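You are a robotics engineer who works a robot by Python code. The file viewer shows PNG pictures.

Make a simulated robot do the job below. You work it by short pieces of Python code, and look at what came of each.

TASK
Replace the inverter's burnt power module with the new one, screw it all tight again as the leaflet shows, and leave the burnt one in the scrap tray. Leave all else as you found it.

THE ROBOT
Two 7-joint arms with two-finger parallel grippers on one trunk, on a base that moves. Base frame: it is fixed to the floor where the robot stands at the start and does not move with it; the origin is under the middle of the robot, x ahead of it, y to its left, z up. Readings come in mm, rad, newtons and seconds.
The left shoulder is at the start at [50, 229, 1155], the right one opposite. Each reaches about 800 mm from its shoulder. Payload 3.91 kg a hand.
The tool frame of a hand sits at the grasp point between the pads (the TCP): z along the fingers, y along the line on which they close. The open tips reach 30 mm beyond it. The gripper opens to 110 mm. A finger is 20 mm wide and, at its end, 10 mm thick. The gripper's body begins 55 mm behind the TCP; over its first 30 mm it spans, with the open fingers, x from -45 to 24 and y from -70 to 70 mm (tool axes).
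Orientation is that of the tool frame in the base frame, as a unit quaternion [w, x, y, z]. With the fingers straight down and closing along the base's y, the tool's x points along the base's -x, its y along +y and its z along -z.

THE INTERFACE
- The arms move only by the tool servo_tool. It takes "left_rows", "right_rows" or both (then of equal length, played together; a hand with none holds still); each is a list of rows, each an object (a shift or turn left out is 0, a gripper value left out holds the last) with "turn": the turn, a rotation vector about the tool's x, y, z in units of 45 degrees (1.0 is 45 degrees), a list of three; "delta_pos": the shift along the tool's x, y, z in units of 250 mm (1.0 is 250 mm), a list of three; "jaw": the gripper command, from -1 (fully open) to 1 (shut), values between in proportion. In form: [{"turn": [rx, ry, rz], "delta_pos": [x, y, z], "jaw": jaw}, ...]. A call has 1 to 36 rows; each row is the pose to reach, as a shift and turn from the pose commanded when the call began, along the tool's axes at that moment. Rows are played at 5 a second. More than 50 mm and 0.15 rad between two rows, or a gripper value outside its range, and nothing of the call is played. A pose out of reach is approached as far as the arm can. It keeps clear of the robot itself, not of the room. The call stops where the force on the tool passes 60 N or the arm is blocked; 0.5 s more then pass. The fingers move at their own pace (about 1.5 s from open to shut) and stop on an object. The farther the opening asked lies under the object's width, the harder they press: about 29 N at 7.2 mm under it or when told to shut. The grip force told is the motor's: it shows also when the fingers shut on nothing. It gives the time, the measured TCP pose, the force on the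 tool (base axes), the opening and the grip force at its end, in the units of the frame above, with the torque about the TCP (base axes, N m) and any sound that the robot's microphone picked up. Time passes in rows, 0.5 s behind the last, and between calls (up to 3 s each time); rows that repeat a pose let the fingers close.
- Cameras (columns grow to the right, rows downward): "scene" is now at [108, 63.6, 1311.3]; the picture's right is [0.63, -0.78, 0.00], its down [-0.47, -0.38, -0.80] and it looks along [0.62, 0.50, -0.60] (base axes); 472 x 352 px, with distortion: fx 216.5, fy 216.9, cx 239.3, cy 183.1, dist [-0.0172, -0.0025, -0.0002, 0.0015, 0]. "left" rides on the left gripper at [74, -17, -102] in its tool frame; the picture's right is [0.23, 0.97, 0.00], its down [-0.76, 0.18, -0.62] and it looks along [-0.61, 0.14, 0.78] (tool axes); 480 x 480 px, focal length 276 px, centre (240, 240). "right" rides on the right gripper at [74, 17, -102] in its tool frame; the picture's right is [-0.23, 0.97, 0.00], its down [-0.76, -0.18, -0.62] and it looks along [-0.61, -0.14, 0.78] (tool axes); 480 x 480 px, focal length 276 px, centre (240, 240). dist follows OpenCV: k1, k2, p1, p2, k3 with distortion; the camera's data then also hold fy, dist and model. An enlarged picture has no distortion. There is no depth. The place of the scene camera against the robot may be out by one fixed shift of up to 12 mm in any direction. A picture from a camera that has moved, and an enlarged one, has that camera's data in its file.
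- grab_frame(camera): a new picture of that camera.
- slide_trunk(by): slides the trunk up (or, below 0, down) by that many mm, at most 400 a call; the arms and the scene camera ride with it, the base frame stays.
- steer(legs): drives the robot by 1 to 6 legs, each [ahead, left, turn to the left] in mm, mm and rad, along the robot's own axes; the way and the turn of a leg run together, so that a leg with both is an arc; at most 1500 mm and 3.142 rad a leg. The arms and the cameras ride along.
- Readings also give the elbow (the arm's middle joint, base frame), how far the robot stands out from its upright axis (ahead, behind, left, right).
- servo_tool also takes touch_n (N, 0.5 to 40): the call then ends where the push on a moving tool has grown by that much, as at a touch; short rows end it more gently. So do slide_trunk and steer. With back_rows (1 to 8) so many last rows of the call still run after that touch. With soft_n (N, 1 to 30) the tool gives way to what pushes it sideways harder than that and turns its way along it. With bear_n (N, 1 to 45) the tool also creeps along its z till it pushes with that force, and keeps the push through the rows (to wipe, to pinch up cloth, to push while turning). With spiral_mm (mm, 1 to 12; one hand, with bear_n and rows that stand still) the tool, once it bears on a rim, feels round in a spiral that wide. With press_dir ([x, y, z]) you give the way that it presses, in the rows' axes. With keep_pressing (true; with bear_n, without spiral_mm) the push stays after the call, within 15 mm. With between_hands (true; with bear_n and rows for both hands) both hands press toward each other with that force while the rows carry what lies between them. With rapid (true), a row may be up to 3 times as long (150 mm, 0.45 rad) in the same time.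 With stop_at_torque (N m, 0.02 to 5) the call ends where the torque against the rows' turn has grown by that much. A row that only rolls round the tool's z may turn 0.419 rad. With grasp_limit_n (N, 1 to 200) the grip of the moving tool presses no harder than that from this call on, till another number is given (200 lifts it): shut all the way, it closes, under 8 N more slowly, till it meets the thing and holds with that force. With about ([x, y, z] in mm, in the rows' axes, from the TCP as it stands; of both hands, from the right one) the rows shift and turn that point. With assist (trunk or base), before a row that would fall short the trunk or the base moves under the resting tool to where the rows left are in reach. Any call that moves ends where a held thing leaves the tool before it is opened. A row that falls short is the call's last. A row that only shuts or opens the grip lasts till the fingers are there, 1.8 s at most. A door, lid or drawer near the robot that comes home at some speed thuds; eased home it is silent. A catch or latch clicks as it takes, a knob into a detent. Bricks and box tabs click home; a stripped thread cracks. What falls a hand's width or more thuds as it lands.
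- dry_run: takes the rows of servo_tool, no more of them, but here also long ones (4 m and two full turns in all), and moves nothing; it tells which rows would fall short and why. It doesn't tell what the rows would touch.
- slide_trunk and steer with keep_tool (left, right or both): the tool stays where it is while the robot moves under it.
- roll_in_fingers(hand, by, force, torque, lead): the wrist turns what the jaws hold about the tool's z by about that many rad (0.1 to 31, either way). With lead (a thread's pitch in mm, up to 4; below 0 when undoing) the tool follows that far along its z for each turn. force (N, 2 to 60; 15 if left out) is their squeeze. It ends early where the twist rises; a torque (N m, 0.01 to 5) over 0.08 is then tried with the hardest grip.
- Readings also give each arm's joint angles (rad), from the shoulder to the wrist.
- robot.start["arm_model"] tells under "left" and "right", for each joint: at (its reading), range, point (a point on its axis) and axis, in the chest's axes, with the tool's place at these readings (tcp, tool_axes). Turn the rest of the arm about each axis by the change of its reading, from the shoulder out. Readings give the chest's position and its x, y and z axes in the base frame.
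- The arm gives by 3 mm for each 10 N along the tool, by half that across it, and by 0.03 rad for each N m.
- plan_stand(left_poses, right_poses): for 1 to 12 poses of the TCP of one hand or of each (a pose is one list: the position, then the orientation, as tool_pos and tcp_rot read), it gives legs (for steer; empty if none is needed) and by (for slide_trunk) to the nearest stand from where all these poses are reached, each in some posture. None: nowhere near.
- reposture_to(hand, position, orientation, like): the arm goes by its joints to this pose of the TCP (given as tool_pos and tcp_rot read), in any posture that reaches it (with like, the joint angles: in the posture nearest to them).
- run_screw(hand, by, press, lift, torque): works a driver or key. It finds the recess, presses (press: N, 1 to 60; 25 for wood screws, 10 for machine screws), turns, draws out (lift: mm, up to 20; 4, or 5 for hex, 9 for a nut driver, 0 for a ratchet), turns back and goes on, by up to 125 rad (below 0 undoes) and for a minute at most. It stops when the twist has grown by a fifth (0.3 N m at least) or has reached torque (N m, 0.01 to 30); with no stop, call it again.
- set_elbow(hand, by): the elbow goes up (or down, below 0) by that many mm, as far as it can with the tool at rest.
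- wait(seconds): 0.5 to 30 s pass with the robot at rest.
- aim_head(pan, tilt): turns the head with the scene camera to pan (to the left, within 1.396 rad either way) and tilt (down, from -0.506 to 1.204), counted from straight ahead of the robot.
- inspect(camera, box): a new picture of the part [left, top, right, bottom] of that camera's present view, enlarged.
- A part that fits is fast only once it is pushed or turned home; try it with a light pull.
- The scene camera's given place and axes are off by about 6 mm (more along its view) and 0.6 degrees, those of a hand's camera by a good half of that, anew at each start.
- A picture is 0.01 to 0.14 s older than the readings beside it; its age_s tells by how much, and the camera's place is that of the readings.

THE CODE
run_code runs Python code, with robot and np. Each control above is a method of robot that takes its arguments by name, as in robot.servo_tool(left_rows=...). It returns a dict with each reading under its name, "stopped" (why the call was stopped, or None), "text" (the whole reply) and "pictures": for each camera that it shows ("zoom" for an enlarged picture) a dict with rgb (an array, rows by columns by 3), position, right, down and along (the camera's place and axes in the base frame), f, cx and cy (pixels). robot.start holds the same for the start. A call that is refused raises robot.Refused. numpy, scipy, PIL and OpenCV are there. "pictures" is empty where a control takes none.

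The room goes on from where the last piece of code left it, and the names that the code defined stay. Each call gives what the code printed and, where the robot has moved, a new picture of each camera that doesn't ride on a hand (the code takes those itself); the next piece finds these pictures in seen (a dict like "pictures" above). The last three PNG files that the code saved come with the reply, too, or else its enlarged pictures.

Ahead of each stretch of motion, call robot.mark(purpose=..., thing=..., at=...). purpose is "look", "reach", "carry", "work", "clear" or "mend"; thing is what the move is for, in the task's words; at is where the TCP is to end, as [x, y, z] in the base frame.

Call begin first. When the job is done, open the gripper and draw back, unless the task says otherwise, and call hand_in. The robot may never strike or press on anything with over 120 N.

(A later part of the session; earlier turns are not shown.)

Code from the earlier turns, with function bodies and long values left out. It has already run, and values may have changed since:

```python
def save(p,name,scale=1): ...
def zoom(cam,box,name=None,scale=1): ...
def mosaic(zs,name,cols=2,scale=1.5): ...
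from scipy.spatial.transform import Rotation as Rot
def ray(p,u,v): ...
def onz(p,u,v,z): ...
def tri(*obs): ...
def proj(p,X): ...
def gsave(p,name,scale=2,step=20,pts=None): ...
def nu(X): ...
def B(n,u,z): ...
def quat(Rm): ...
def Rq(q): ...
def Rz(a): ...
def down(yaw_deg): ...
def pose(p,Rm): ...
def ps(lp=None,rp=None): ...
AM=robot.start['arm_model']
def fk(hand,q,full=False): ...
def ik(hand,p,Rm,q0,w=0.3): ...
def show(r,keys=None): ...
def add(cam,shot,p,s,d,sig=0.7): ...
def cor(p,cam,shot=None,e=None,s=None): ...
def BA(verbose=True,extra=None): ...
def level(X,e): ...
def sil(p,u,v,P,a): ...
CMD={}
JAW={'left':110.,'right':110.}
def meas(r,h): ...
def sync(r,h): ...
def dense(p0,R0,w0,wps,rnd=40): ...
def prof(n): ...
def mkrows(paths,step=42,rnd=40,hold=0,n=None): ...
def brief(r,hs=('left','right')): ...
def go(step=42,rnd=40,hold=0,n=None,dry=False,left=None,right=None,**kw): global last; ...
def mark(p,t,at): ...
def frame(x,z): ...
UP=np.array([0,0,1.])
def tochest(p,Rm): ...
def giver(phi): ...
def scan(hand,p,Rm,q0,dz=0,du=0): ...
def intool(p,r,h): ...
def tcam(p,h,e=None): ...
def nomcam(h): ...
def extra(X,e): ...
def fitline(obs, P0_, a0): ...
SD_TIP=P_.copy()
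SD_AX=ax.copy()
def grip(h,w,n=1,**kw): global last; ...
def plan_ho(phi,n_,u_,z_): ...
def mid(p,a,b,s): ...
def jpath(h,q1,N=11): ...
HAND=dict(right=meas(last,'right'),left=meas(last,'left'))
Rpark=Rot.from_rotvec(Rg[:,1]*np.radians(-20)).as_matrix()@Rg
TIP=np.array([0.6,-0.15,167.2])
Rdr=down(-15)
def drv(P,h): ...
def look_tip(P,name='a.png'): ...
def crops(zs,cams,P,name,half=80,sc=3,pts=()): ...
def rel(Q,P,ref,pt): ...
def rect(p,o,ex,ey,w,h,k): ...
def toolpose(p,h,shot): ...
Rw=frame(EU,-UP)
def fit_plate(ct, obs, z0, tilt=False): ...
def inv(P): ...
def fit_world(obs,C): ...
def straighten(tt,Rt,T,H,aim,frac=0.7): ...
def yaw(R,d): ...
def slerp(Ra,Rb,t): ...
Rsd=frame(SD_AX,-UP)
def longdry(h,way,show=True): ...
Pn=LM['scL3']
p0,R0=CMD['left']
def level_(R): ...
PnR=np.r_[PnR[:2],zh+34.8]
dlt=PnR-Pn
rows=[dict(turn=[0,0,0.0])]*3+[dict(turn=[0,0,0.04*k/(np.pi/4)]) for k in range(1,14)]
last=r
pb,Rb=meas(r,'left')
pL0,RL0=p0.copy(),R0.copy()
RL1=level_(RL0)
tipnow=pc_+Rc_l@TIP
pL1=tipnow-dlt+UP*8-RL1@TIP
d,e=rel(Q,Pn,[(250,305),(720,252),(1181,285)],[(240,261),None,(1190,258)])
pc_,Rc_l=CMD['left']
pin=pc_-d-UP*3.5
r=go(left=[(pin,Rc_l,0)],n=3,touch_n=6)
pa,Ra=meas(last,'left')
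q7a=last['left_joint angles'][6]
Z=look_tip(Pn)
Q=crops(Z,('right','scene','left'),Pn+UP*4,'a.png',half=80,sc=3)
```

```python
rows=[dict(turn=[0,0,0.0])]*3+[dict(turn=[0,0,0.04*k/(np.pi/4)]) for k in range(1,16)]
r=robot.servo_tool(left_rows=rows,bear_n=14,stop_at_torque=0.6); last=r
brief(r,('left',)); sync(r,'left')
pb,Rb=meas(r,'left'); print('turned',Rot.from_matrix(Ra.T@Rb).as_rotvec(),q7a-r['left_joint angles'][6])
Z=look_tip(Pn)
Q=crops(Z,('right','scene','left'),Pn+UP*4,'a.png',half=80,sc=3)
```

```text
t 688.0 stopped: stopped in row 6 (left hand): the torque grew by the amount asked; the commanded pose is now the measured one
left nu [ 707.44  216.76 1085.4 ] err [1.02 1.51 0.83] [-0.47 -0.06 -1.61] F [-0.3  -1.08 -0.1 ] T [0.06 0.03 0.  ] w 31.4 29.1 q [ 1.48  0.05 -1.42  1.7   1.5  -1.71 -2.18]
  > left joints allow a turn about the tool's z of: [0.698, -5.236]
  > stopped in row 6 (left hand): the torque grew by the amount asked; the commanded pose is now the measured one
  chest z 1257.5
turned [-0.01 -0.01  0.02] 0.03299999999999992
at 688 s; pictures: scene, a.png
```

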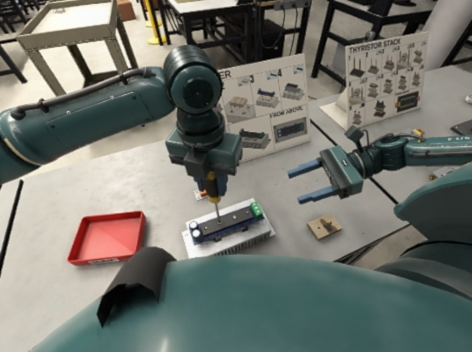

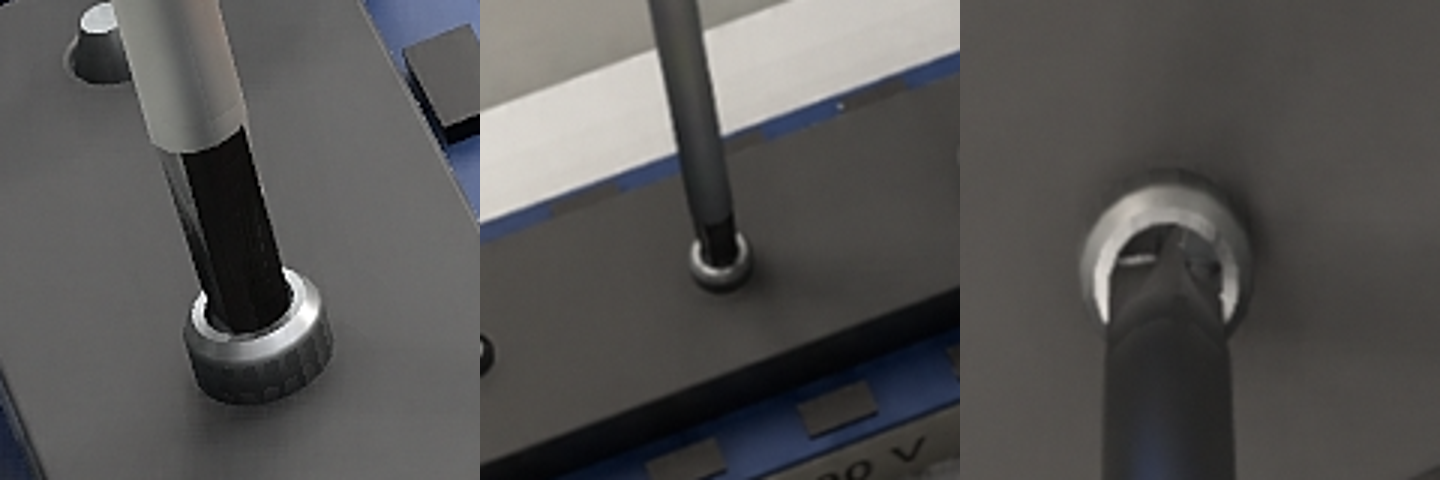

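```python
Rl=yaw(Rdr,180); Rg=giver(75)
PLh=B(702,228,1135)
PRh=PLh-Rg[:,2]*15.5-UP*14.4-Rg[:,1]*1.0
print(nu(PRh), nu(Rg[:,1]), Rg.T@(HAND['left'][0]-HAND['right'][0]))
pc_,Rc_l=CMD['left']
wayL=[(pc_+UP*18,Rc_l,0),(PLh,Rl,0)]
wayR=[(B(672,80,1080),slerp(Rpark,Rg,.6),60),(PRh-Rg[:,2]*62,Rg,58)]
r=go(left=wayL,right=wayR+[(PRh,Rg,58)],dry=True,n=16)
```

```text
[ 697.02  213.29 1120.6 ] [ 0.97 -0.26 -0.  ] [14.4   2.46 15.92]
16 rows: every row is in reach
at 688 s; pictures: scene
```

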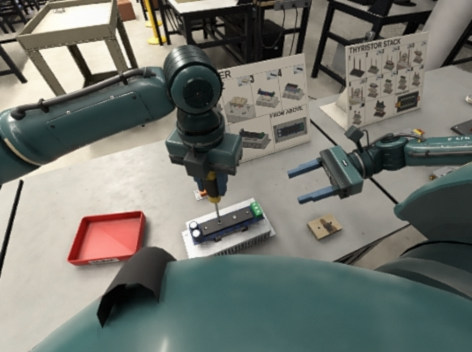

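```python
mark('reach','screwdriver',PRh)
r=go(left=wayL,right=wayR,step=30,rnd=20,hold=1)
fr=robot.grab_frame(camera='right')['pictures']['right']; fl=robot.grab_frame(camera='left')['pictures']['left']
pl,Rl_=meas(r,'left'); pr,Rr_=meas(r,'right')
ptsx=[pl+Rl_@np.array([0,0,z]) for z in (-20,0,14,40,80,120)]+[pl+Rl_@TIP]
gsave(cor(fr,'right'),'a.png',2,pts=ptsx); gsave(cor(fl,'left'),'b.png',2,pts=ptsx+[pr+Rr_@np.array([0,s*29,28.5]) for s in(-1,1)])
print(Rr_.T@(pl-pr))
```

```text
t 690.1 stopped: None
left nu [ 703.74  227.01 1133.5 ] err [ 1.74 -0.99 -1.5 ] [ 0.  0. -0.] F [ 0.26  0.32 -0.9 ] T [ 0.    0.01 -0.01] w 31.4 28.6 q [ 1.64  0.08 -1.42  1.72  1.66 -1.71 -1.73]
right nu [ 680.9  152.5 1122.1] err [-0.07 -0.9   1.5 ] [0.11 0.01 0.35] F [-0.13 -0.49  0.8 ] T [-0.07 -0.03  0.  ] w 58.2 0.1 q [ 0.91  1.44 -1.41  2.28  0.18  0.53 -2.22]
  > left joints allow a turn about the tool's z of: [1.222, -5.411]
  > right joints allow a turn about the tool's z of: [5.411, -0.873]
  chest z 1254.4
[11.24  3.25 77.88]
at 690 s; pictures: scene, a.png, b.png
```

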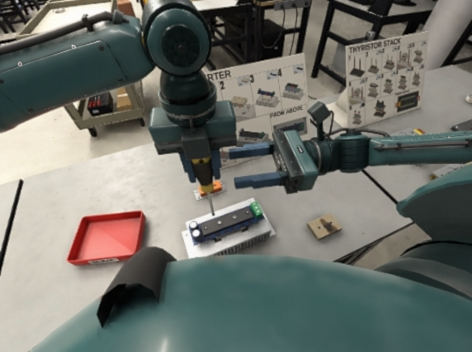

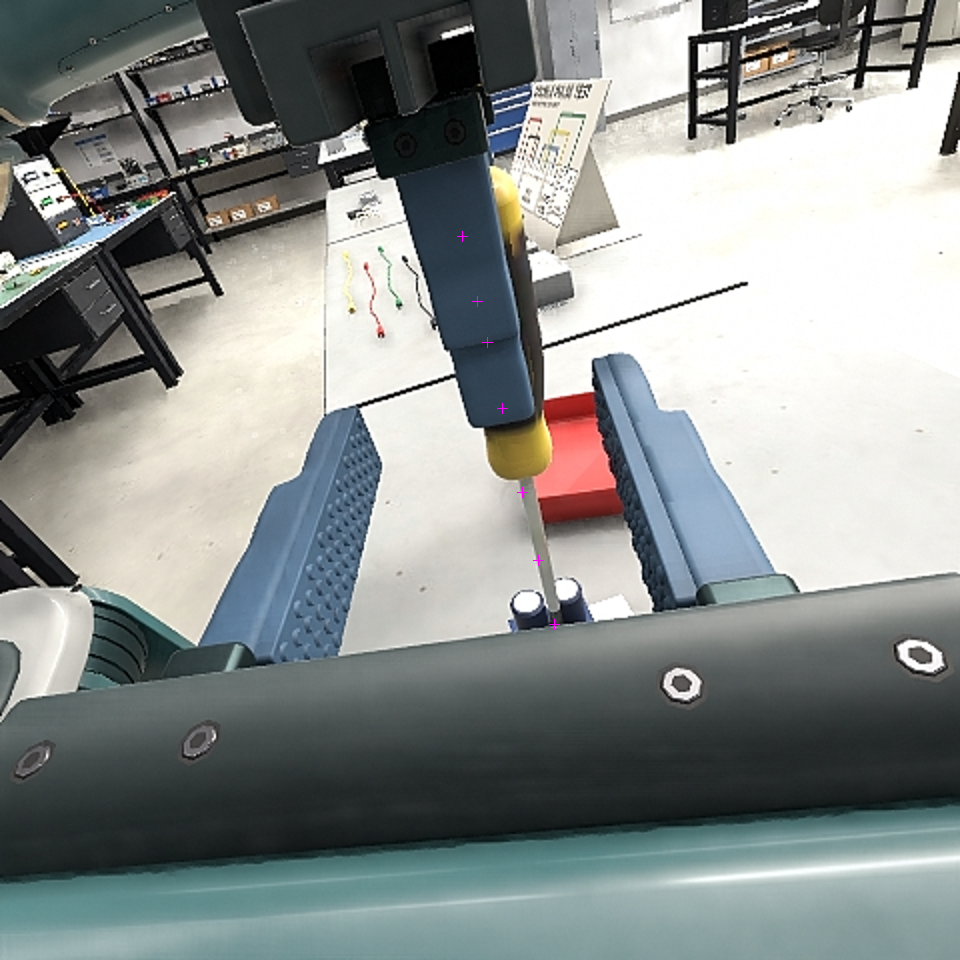

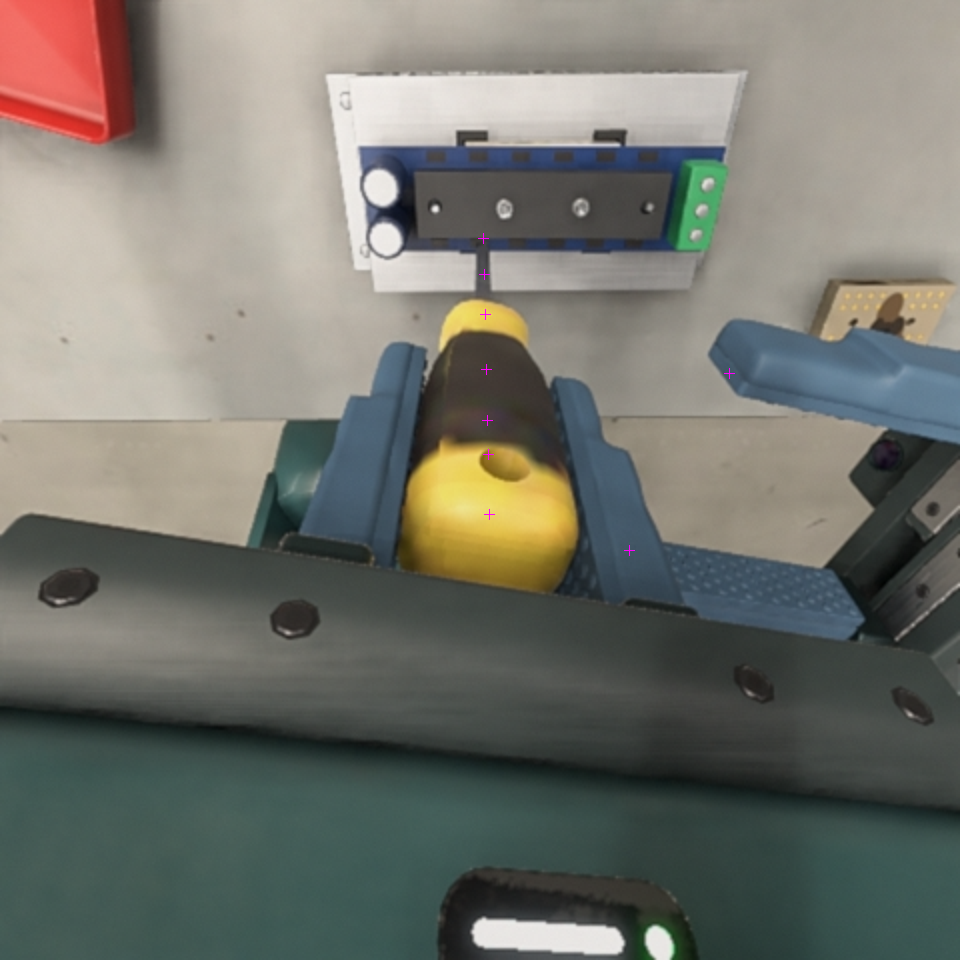

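```python
zz=zoom('right',[215,180,335,320]); gsave(zz,'a.png',2); print(zz['rgb'].shape)
ct=tcam(fr,'right')
for (u,v) in [(528,490),(543,560),(519,455)]:
    o,d=ray(ct,u/2,v/2); X=o+d*(77.9-o[2])/d[2]; print(X)
```

```text
(480, 480, 3)
[-68.37   4.2   77.9 ]
[-110.02    3.89   77.9 ]
[-50.43   3.77  77.9 ]
at 690 s; pictures: a.png
```

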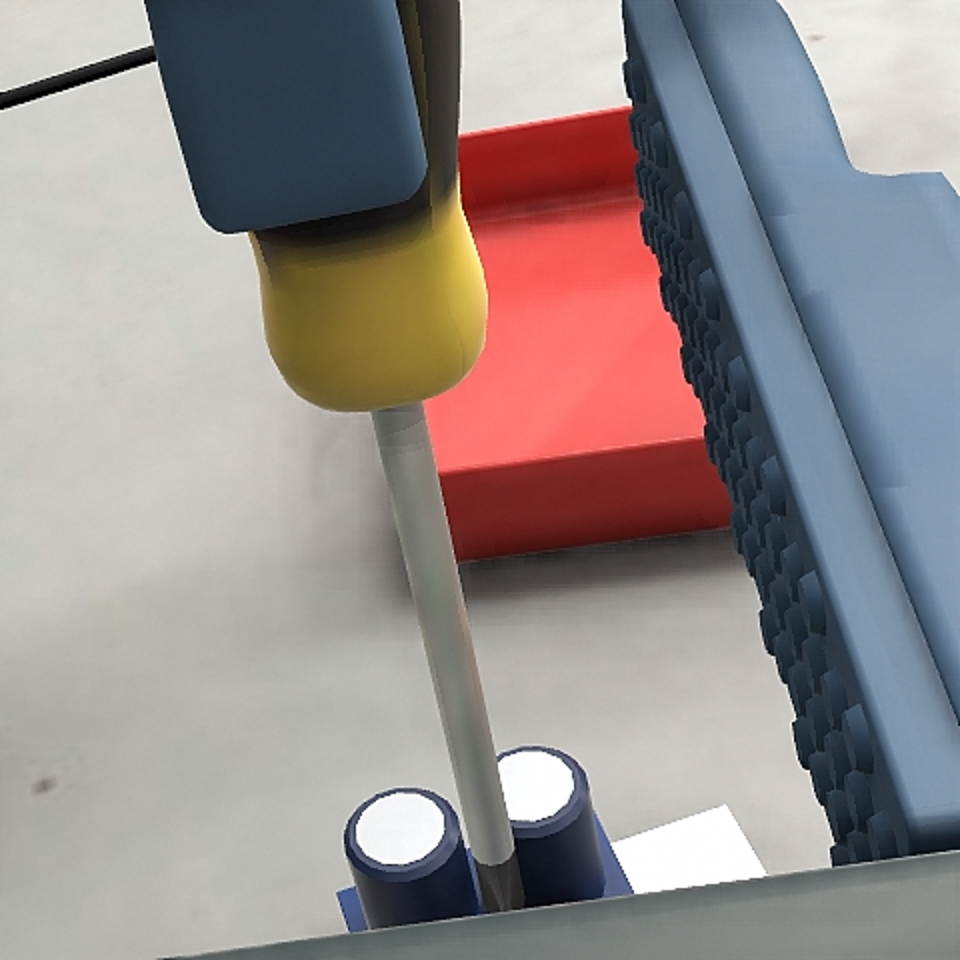

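```python
pr_c,Rr_c=CMD['right']
PRh2=pr_c+Rr_c@np.array([-3,3.7,62.8])
mark('reach','screwdriver',PRh2)
r=go(right=[(pr_c+Rr_c@np.array([-2.5,3.2,30]),Rr_c,56),(PRh2,Rr_c,46)],step=22,rnd=20)
fl0=robot.grab_frame(camera='left')['pictures']['left']
r=grip('right',0,grasp_limit_n=200); brief(r,('left',))
fr=robot.grab_frame(camera='right')['pictures']['right']; fl=robot.grab_frame(camera='left')['pictures']['left']
save(fr,'a.png',2); save(fl,'b.png',2)
pl,Rl_=meas(r,'left'); pr,Rr_=meas(r,'right'); print(Rr_.T@(pl-pr),Rr_.T@(pl+Rl_@TIP-pr))
```

```text
t 691.3 stopped: None
right nu [ 700.64  213.06 1119.4 ] err [-0.16 -0.04  1.8 ] [0.11 0.01 0.12] F [-0.98  0.03 -0.3 ] T [0.   0.01 0.02] w 46.1 0.1 q [ 0.94  1.22 -1.41  2.27  0.2   0.32 -2.24]
  > right joints allow a turn about the tool's z of: [5.934, -2.094]
  chest z 1256.6
t 692.0 stopped: None
right nu [ 700.95  213.02 1119.6 ] err [ 0.15 -0.08  2.  ] [0.23 0.02 0.01] F [ 1.84 -0.34 -0.3 ] T [-0.02  0.03 -0.03] w 29.1 29.2 q [ 0.94  1.22 -1.41  2.27  0.2   0.31 -2.24]
  > right joints allow a turn about the tool's z of: [5.934, -2.094]
  chest z 1256.6
t 692.0 stopped: None
left nu [ 703.29  227.22 1133.4 ] err [ 1.29 -0.78 -1.6 ] [ 0.    0.   -0.12] F [-1.78 -0.47 -1.2 ] T [ 0.03 -0.   -0.04] w 31.4 29.4 q [ 1.64  0.08 -1.42  1.72  1.66 -1.71 -1.73]
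  > right joints allow a turn about the tool's z of: [5.934, -2.094]
  chest z 1256.6
[13.74 -1.41 14.38] [-153.46   -0.87   13.86]
at 692 s; pictures: scene, a.png, b.png
```

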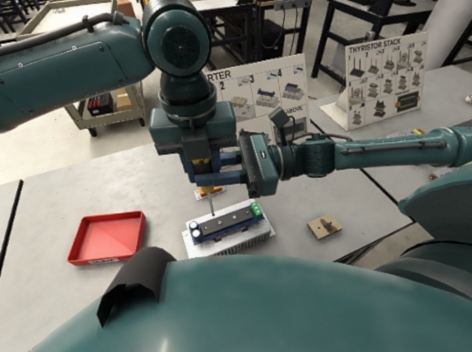

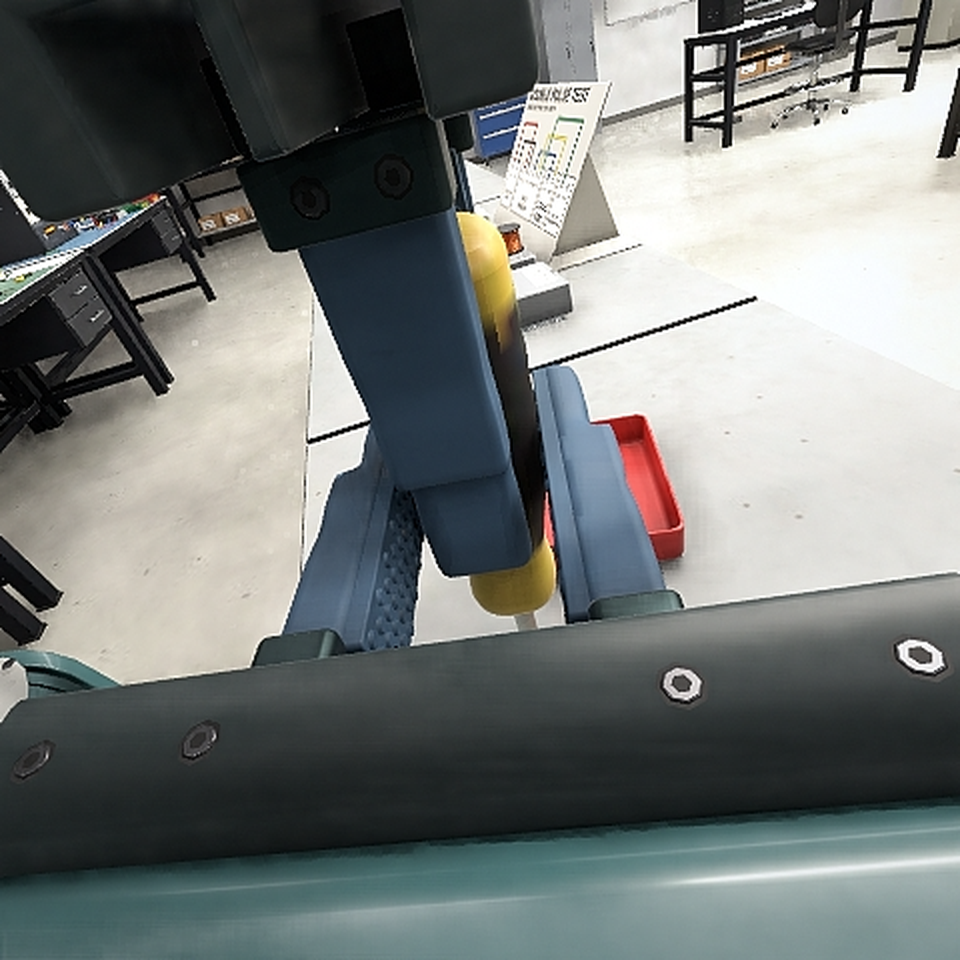

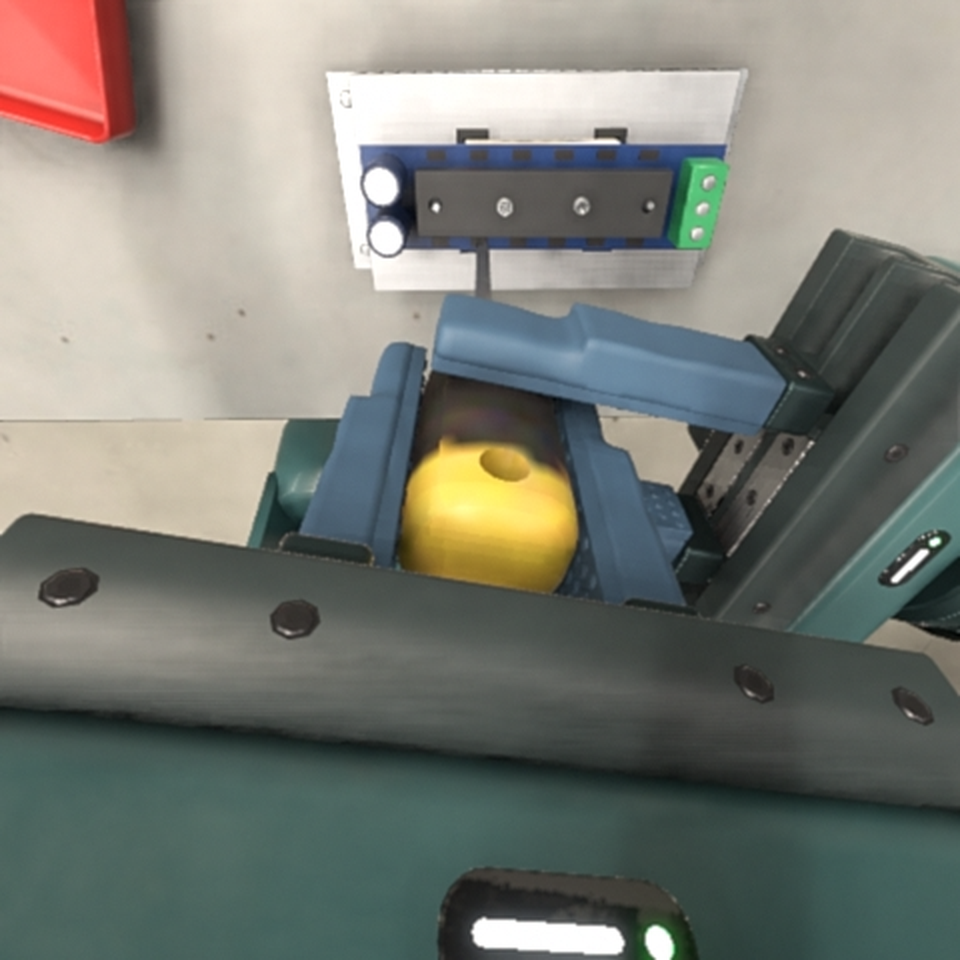

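```python
pl_c,Rl_c=CMD['left']; pr_c,Rr_c=CMD['right']
JAW['left']=46
wayL1=[(pl_c+UP*78,Rl_c,46)]
wayL2=[(B(680,400,1210),yaw(Rl_c,25),60),(B(600,640,1150),yaw(Rl_c,75),70)]
r=go(left=wayL1+wayL2,dry=True,n=24)
JAW['left']=0
AXP=SD_TIP+153.5*SD_AX
Psd=AXP-Rsd[:,2]*14.4; print(nu(AXP),nu(Psd))
wayR=[(B(690,100,1120),slerp(Rr_c,Rsd,.08),0),(B(700,-40,1080),slerp(Rr_c,Rsd,.42),0),(B(712,-190,1000),slerp(Rr_c,Rsd,.88),0),(Psd+UP*70,Rsd,0),(Psd+UP*18,Rsd,0)]
r=go(right=wayR,dry=True,n=34)
```

```text
24 rows: every row is in reach
[ 717.44 -236.3   857.53] [ 716.56 -236.43  871.9 ]
34 rows: every row is in reach
at 692 s; pictures: scene
```

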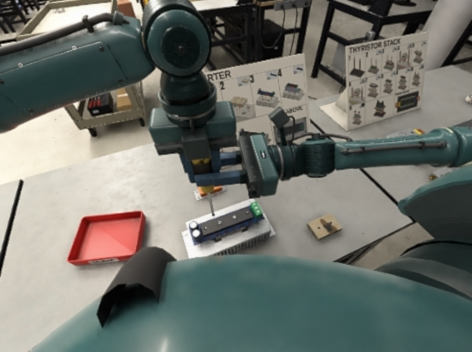

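```python
base=[(p,Rm) for p,Rm,_ in wayR]+[(Psd,Rsd),(Psd+UP*55,Rsd)]
for yw in (-180,0):
    R2=yaw(Rw,yw)
    mid_=yaw(Rw,(-81+yw)/2)
    seq=base+[(B(665,-150,945),mid_),(B(612,-57,930),R2),(B(612,-57,873),R2),(B(612,-57,990),R2),(B(700,200,1000),R2),(B(790,440,960),R2),(B(800,460,880),R2)]
    print(yw); r=longdry('right',seq)
print(AM['right']['range'])
```

```text
-180
14 right hand would fall short: row 12, 13, 14 (row 12: the arm would meet the other arm; short by 68.0 mm and 0.0 rad; no clear posture reaches the last pose from here; it does with the base 100.0 mm ahead and 0.0 to the left; it does with the tool turned by [0.244, -0.087, 0.0] rad about the base axes; with assist the robot looks for a place from which the rows are in reach)
0
14 right hand would fall short: row 12, 13, 14 (row 12: the arm would meet the other arm; short by 68.0 mm and 0.0 rad; no clear posture reaches the last pose from here; it does with the base 100.0 mm ahead and 0.0 to the left; it does with the tool turned by [0.244, 0.105, 0.0] rad about the base axes; with assist the robot looks for a place from which the rows are in reach)
[[-1.15192, 2.96706], [-0.40143, 2.56563], [-2.56563, 2.56563], [0.03491, 2.51327], [-2.86234, 2.86234], [-2.00713, 2.00713], [-3.00197, 3.00197]]
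at 692 s; pictures: scene
```

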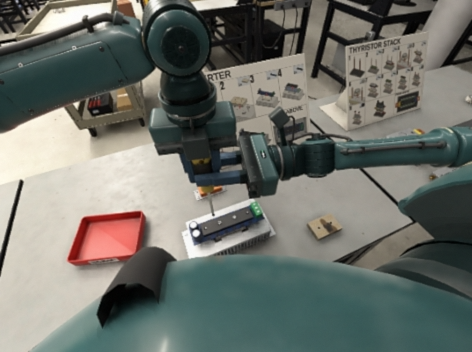

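```python
mark('clear','screwdriver',wayL1[0][0])
r=grip('left',46)
assert abs(r['right_grip_width']-29)<2.5
r=go(left=wayL1,step=30); brief(r,('right',))
fr=robot.grab_frame(camera='right')['pictures']['right']; save(fr,'a.png',1.5)
```

```text
t 692.6 stopped: None
left nu [ 703.52  227.23 1133.5 ] err [ 1.52 -0.77 -1.5 ] [ 0.    0.   -0.12] F [ 0.9  -0.44 -0.4 ] T [ 0.02 -0.02  0.02] w 46.4 0.0 q [ 1.64  0.08 -1.42  1.72  1.66 -1.71 -1.73]
  > left joints allow a turn about the tool's z of: [1.222, -5.411]
  chest z 1256.6
t 693.8 stopped: None
left nu [ 701.02  226.66 1210.5 ] err [-0.98 -1.34 -2.5 ] [ 0.    0.   -0.12] F [ 0.09 -0.27  0.  ] T [ 0.03 -0.   -0.05] w 46.4 0.1 q [ 1.83  0.07 -1.37  1.64  1.85 -1.76 -1.76]
  > left joints allow a turn about the tool's z of: [1.222, -5.411]
  chest z 1256.5
t 693.8 stopped: None
right nu [ 700.46  213.15 1119.6 ] err [-0.34  0.05  2.  ] [ 0.18 -0.04  0.06] F [-0.76  0.04 -0.6 ] T [ 0.01 -0.04  0.01] w 29.1 29.1 q [ 0.94  1.22 -1.41  2.27  0.2   0.31 -2.24]
  > left joints allow a turn about the tool's z of: [1.222, -5.411]
  chest z 1256.5
at 694 s; pictures: scene, a.png
```

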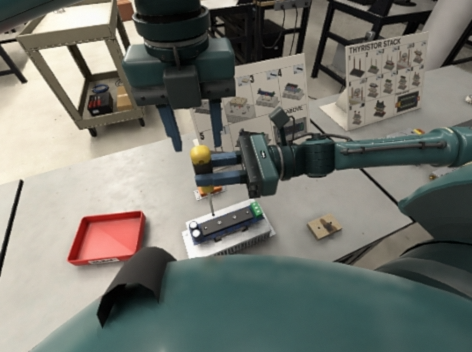

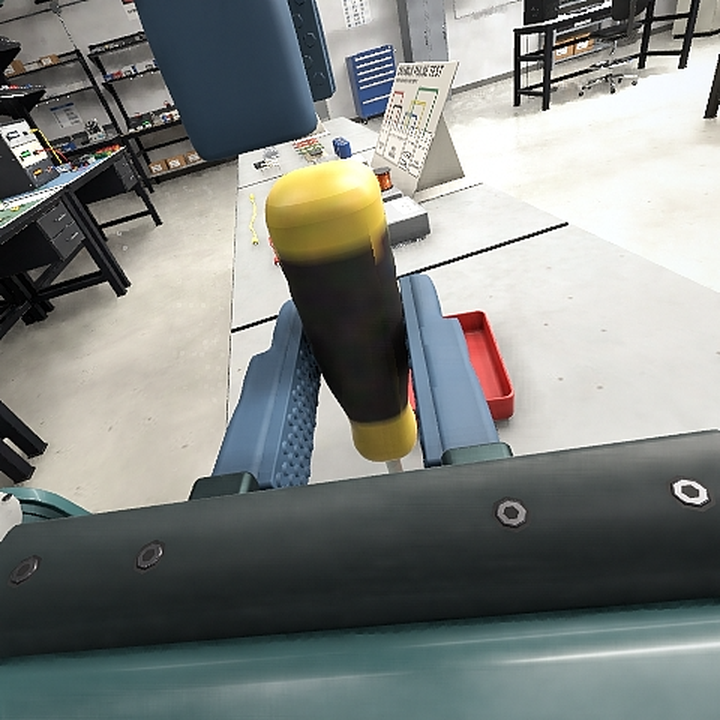

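```python
wayR[-1]=(Psd+UP*22,Rsd,0)
r=go(right=wayR,left=wayL2,dry=True,n=34)
mark('carry','screwdriver',Psd)
r=go(right=wayR,left=wayL2,n=34,hold=1)
fr=robot.grab_frame(camera='right')['pictures']['right']; save(fr,'a.png',1.5)
fs=robot.grab_frame(camera='scene')['pictures']['scene']; save(fs,'b.png',2)
```

```text
34 rows: every row is in reach
t 701.0 stopped: None
left nu [ 600.14  641.38 1147.9 ] err [ 0.14  1.38 -2.1 ] [-0.26 -0.4  -0.44] F [ 0.23 -0.89 -0.3 ] T [-0.03 -0.02 -0.01] w 69.6 0.1 q [ 1.71  1.71 -1.32  2.46  1.87 -1.82 -1.3 ]
right nu [ 717.99 -237.47  892.7 ] err [ 1.43 -1.04 -1.2 ] [ 0.39 -0.07 -0.01] F [ 0.   -0.22 -0.2 ] T [-0.   -0.05 -0.02] w 29.1 28.8 q [ 0.41  1.4  -0.81  1.52 -1.71  1.12 -0.09]
  > left joints allow a turn about the tool's z of: [1.571, -4.189]
  > right joints allow a turn about the tool's z of: [2.967, -2.793]
  chest z 1255.6
at 701 s; pictures: scene, a.png, b.png
```

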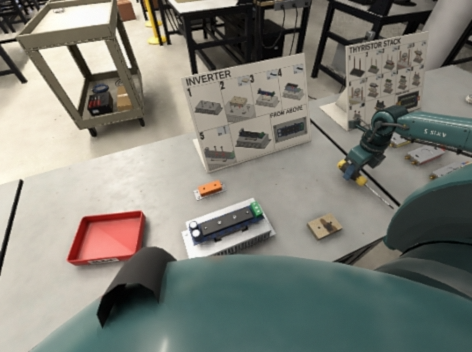

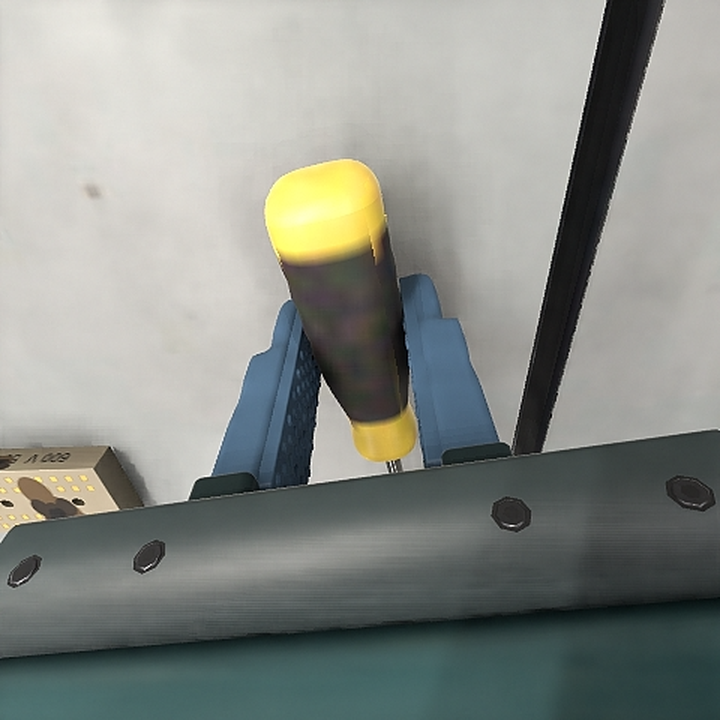

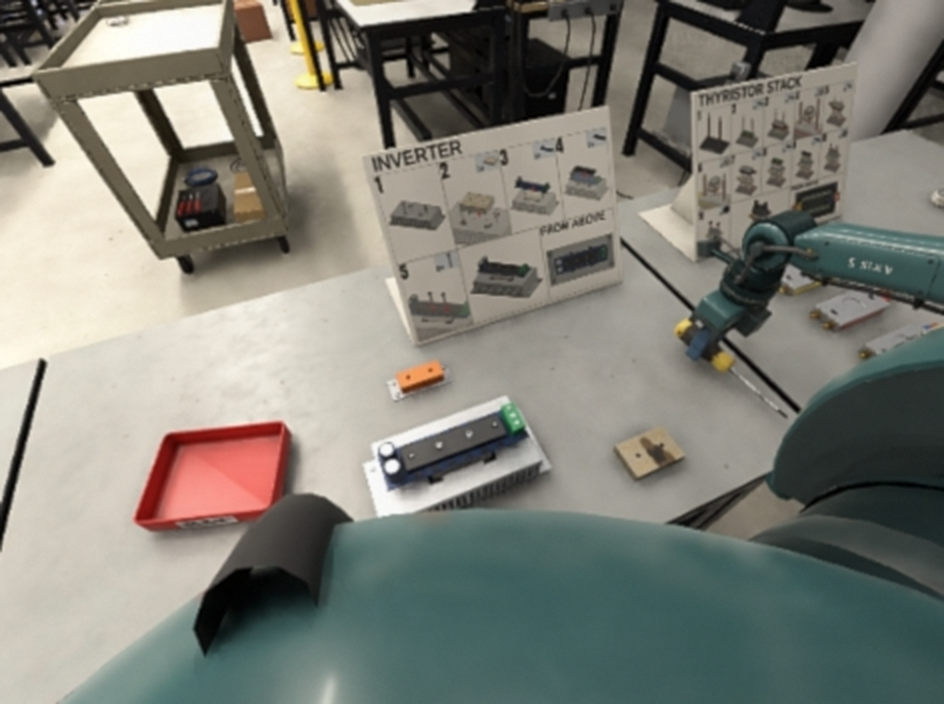

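```python
mark('carry','screwdriver',Psd)
r=go(right=[(Psd-UP*3,Rsd,0)],n=8,touch_n=3)
zs=zoom('scene',[325,150,403,208],'a.png',2)
fr=robot.grab_frame(camera='right')['pictures']['right']; save(fr,'b.png',1.5)
```

```text
t 703.1 stopped: stopped in row 8 (right hand): the force on the tool changed by as much as was asked; the commanded pose now lies on the row's line, as far along as the tool got
right nu [ 716.95 -236.63  871.  ] err [ 0.39 -0.21  2.1 ] [ 0.39 -0.07 -0.01] F [-0.19  1.21  0.9 ] T [-0.01 -0.04  0.02] w 29.1 28.6 q [ 0.4   1.35 -0.82  1.48 -1.74  1.09 -0.1 ]
  > right joints allow a turn about the tool's z of: [3.142, -2.793]
  > stopped in row 8 (right hand): the force on the tool changed by as much as was asked; the commanded pose now lies on the row's line, as far along as the tool got
  chest z 1255.6
at 703 s; pictures: scene, a.png, b.png
```

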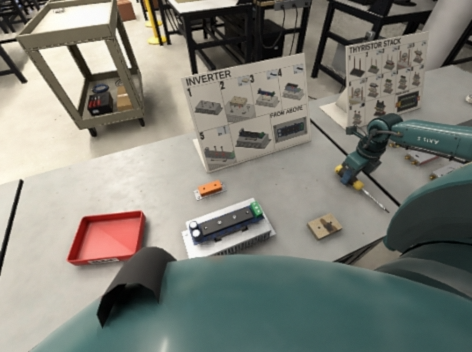

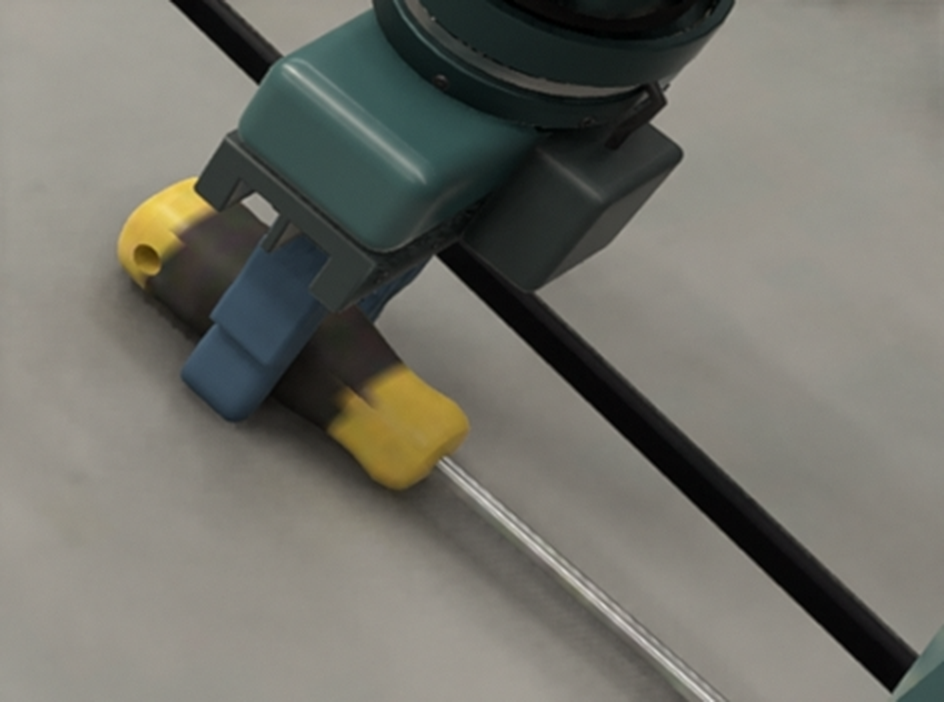

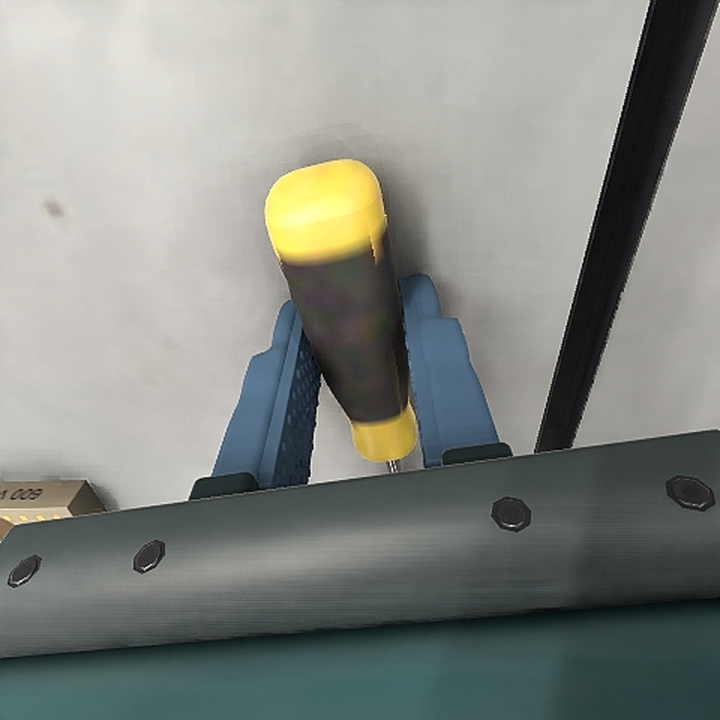

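```python
zb1=zoom('scene',[286,198,364,256],'a.png',2.5)
zt1=zoom('scene',[55,195,160,273],'b.png',2.5)
```

```text
at 703 s; pictures: a.png, b.png
```

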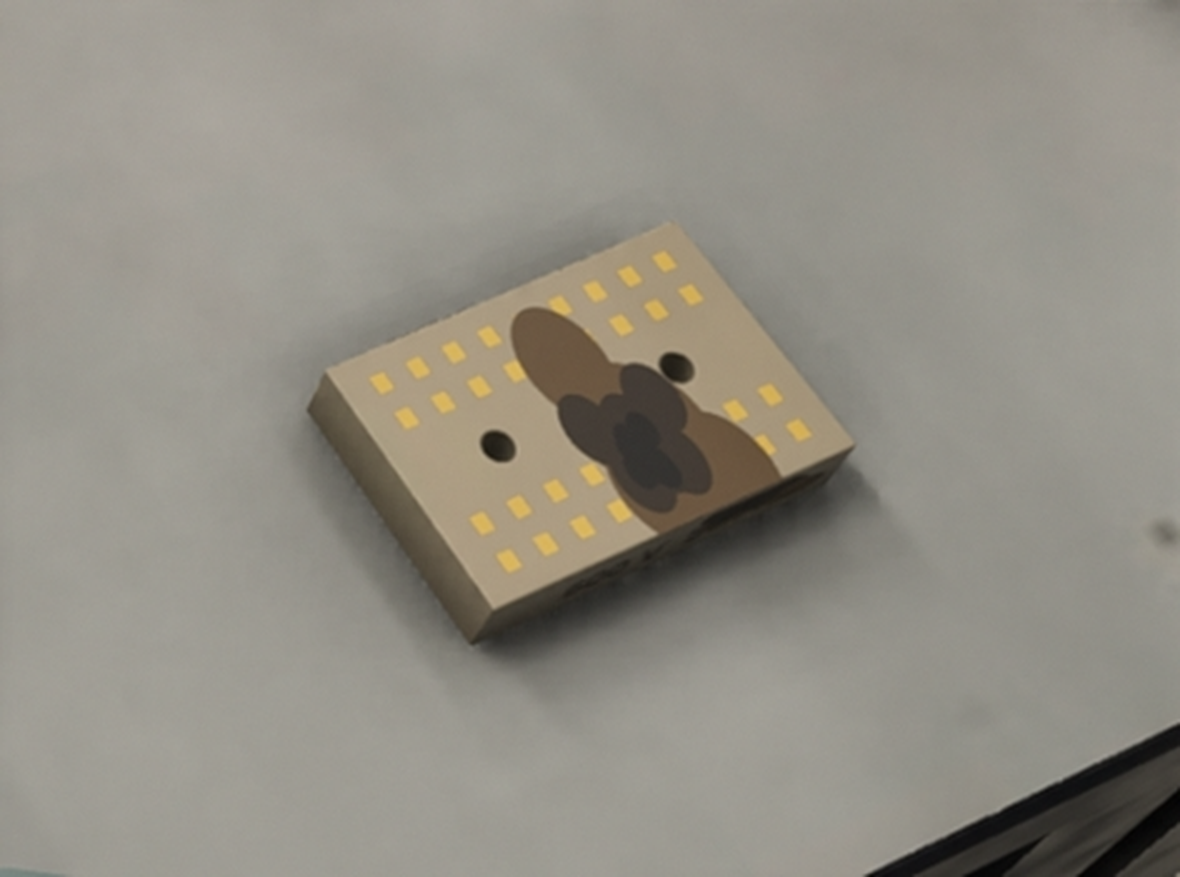

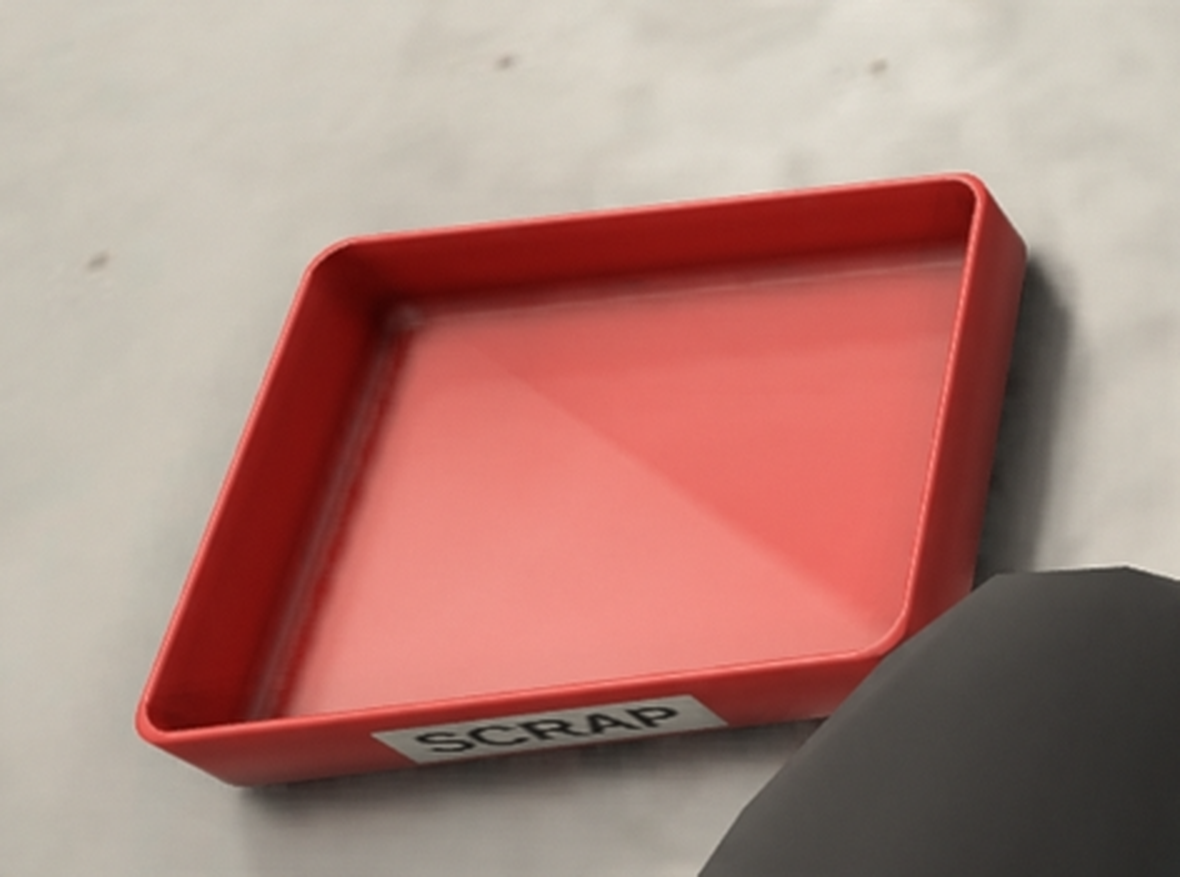

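```python
cb=cor(zb1,'scene'); C4=np.array([onz(cb,u/2.5,v/2.5,857.2) for u,v in[(326,371),(673,222),(856,446),(494,608)]])
print(np.array([nu(c) for c in C4])); MB=C4.mean(0); eu=(C4[0]-C4[1]+C4[3]-C4[2])/2; en=(C4[0]-C4[3]+C4[1]-C4[2])/2
print(nu(MB),nu(eu),nu(en))
ct_=cor(zt1,'scene')
for zr_ in (872,876,880):
    T4=np.array([onz(ct_,u/2.5,v/2.5,zr_) for u,v in[(318,242),(988,168),(900,655),(130,742)]]); print(zr_,np.array([nu(c) for c in T4]).round()[:,:2].tolist())
print('foot',nu(onz(ct_,1029/2.5,243/2.5,841.2)),nu(onz(ct_,228/2.5,787/2.5,841.2)))
T4=np.array([onz(ct_,u/2.5,v/2.5,876) for u,v in[(318,242),(988,168),(900,655),(130,742)]]); TC=T4.mean(0)
tl=(T4[0]-T4[1]+T4[3]-T4[2])/2; tw=(T4[0]-T4[3]+T4[1]-T4[2])/2; print(nu(TC),nu(tl),nu(tw))
ang=np.degrees(np.arctan2(-nu(tl)[0],nu(tl)[1])); print(ang)
Rb_=frame(eu,-UP); Pb=np.r_[MB[:2],873.5]
Rt_=yaw(Rw,ang)
for off in (30,):
    Pt=TC-tl/np.linalg.norm(tl)*off-tw/np.linalg.norm(tw)*8; Pt[2]=877; print(nu(Pt))
    seq=[(Psd+UP*55,Rsd),(B(665,-150,945),yaw(Rw,-40)),(Pb+UP*50,Rb_),(Pb,Rb_),(Pb+UP*110,Rb_),(B(680,200,1000),Rw),(Pt+UP*80,Rt_),(Pt,Rt_)]
    r=longdry('right',seq)
```

```text
[[638.6  -16.97 857.2 ]
 [637.47 -96.09 857.2 ]
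 [585.76 -95.77 857.2 ]
 [587.45 -16.37 857.2 ]]
[612.32 -56.3  857.2 ] [ 1.41 79.26  0.  ] [51.43 -0.46  0.  ]
872 [[913.0, 557.0], [863.0, 396.0], [738.0, 434.0], [790.0, 595.0]]
876 [[909.0, 555.0], [860.0, 395.0], [736.0, 433.0], [787.0, 593.0]]
880 [[906.0, 553.0], [857.0, 394.0], [734.0, 432.0], [785.0, 590.0]]
foot [858.1  396.53 841.2 ] [788.19 592.32 841.2 ]
[823.22 493.97 876.  ] [ 50.18 160.01   0.  ] [123.05 -37.82   0.  ]
-17.41297214299151
[806.59 467.69 877.  ]
8 right hand would fall short: row 7, 8 (row 7: joint 2 at its end (1 is at the shoulder); short by 3.0 mm and 0.0 rad; the last pose is in reach with the trunk moved by -100.0 mm; with assist the robot looks for a place from which the rows are in reach)
at 703 s; pictures: scene
```

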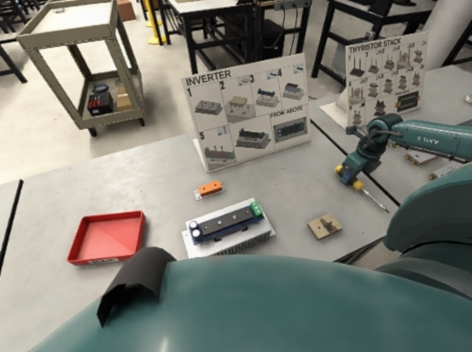

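```python
def lean(R,deg): return R@Rot.from_rotvec([0,np.radians(deg),0]).as_matrix()
Rb2=lean(Rb_,14); Rt2=lean(Rt_,14); print(nu(Rb2[:,2]))
Mg=np.r_[MB[:2],850.0]      # point of the module between the pads
Pb=Mg-Rb2[:,2]*24.5; print(nu(Pb),'lowest finger corner',(Pb+Rb2@np.array([-10,0,28.5]))[2],(Pb+Rb2@np.array([10,0,28.5]))[2])
Mt=TC-tl/np.linalg.norm(tl)*18-tw/np.linalg.norm(tw)*4; Mt[2]=853
Pt=Mt-Rt2[:,2]*24.5; print(nu(Mt),nu(Pt))
seq=[(Psd+UP*55,Rsd),(B(665,-150,945),yaw(Rw,-40)),(Pb+UP*50,Rb2),(Pb,Rb2),(Pb+UP*110,Rb2),(B(680,200,1000),Rb2),(Pt+UP*80,Rt2),(Pt-UP*3,Rt2)]
r=longdry('right',seq)
```

```text
[ 0.    0.24 -0.97]
[612.21 -62.23 873.77] lowest finger corner 843.6995981388993 848.5380360508926
[814.01 477.97 853.  ] [812.1  472.36 876.77]
8 every row is in reach
at 703 s; pictures: scene
```

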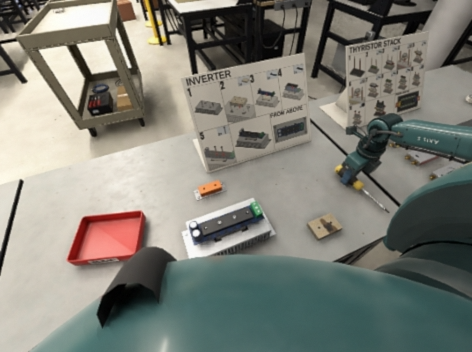

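```python
p0,R0=CMD['right']
mark('clear','screwdriver',p0+UP*50)
r=grip('right',48)
Pb=Pb-UP*0.8
mark('reach','burnt module',Pb)
r=go(right=[(p0+UP*52,R0,50),(B(665,-150,945),yaw(Rw,-40),72),(Pb+UP*52,Rb2,74),(Pb+UP*26,Rb2,74)],step=38,rnd=25)
fr=robot.grab_frame(camera='right')['pictures']['right']
gsave(cor(fr,'right'),'a.png',2,pts=list(C4))
zs=zoom('scene',[325,150,413,228],'b.png',2)
```

```text
t 703.9 stopped: None
right nu [ 718.51 -235.94  870.6 ] err [ 1.56  0.69 -0.4 ] [0. 0. 0.] F [ 0.45 -0.22  0.1 ] T [-0.01 -0.   -0.02] w 48.2 0.0 q [ 0.4   1.35 -0.82  1.47 -1.74  1.09 -0.1 ]
  > right joints allow a turn about the tool's z of: [3.142, -2.793]
  chest z 1255.6
t 707.8 stopped: None
right nu [612.84 -60.24 899.  ] err [0.63 1.98 0.03] [-0.21  0.13  0.48] F [ 0.26  0.76 -0.7 ] T [ 0.02 -0.02 -0.02] w 72.9 0.1 q [ 0.27  1.59 -0.94  2.14 -1.7   0.87 -1.06]
  > right joints allow a turn about the tool's z of: [4.014, -1.92]
  chest z 1255.6
at 708 s; pictures: scene, a.png, b.png
```

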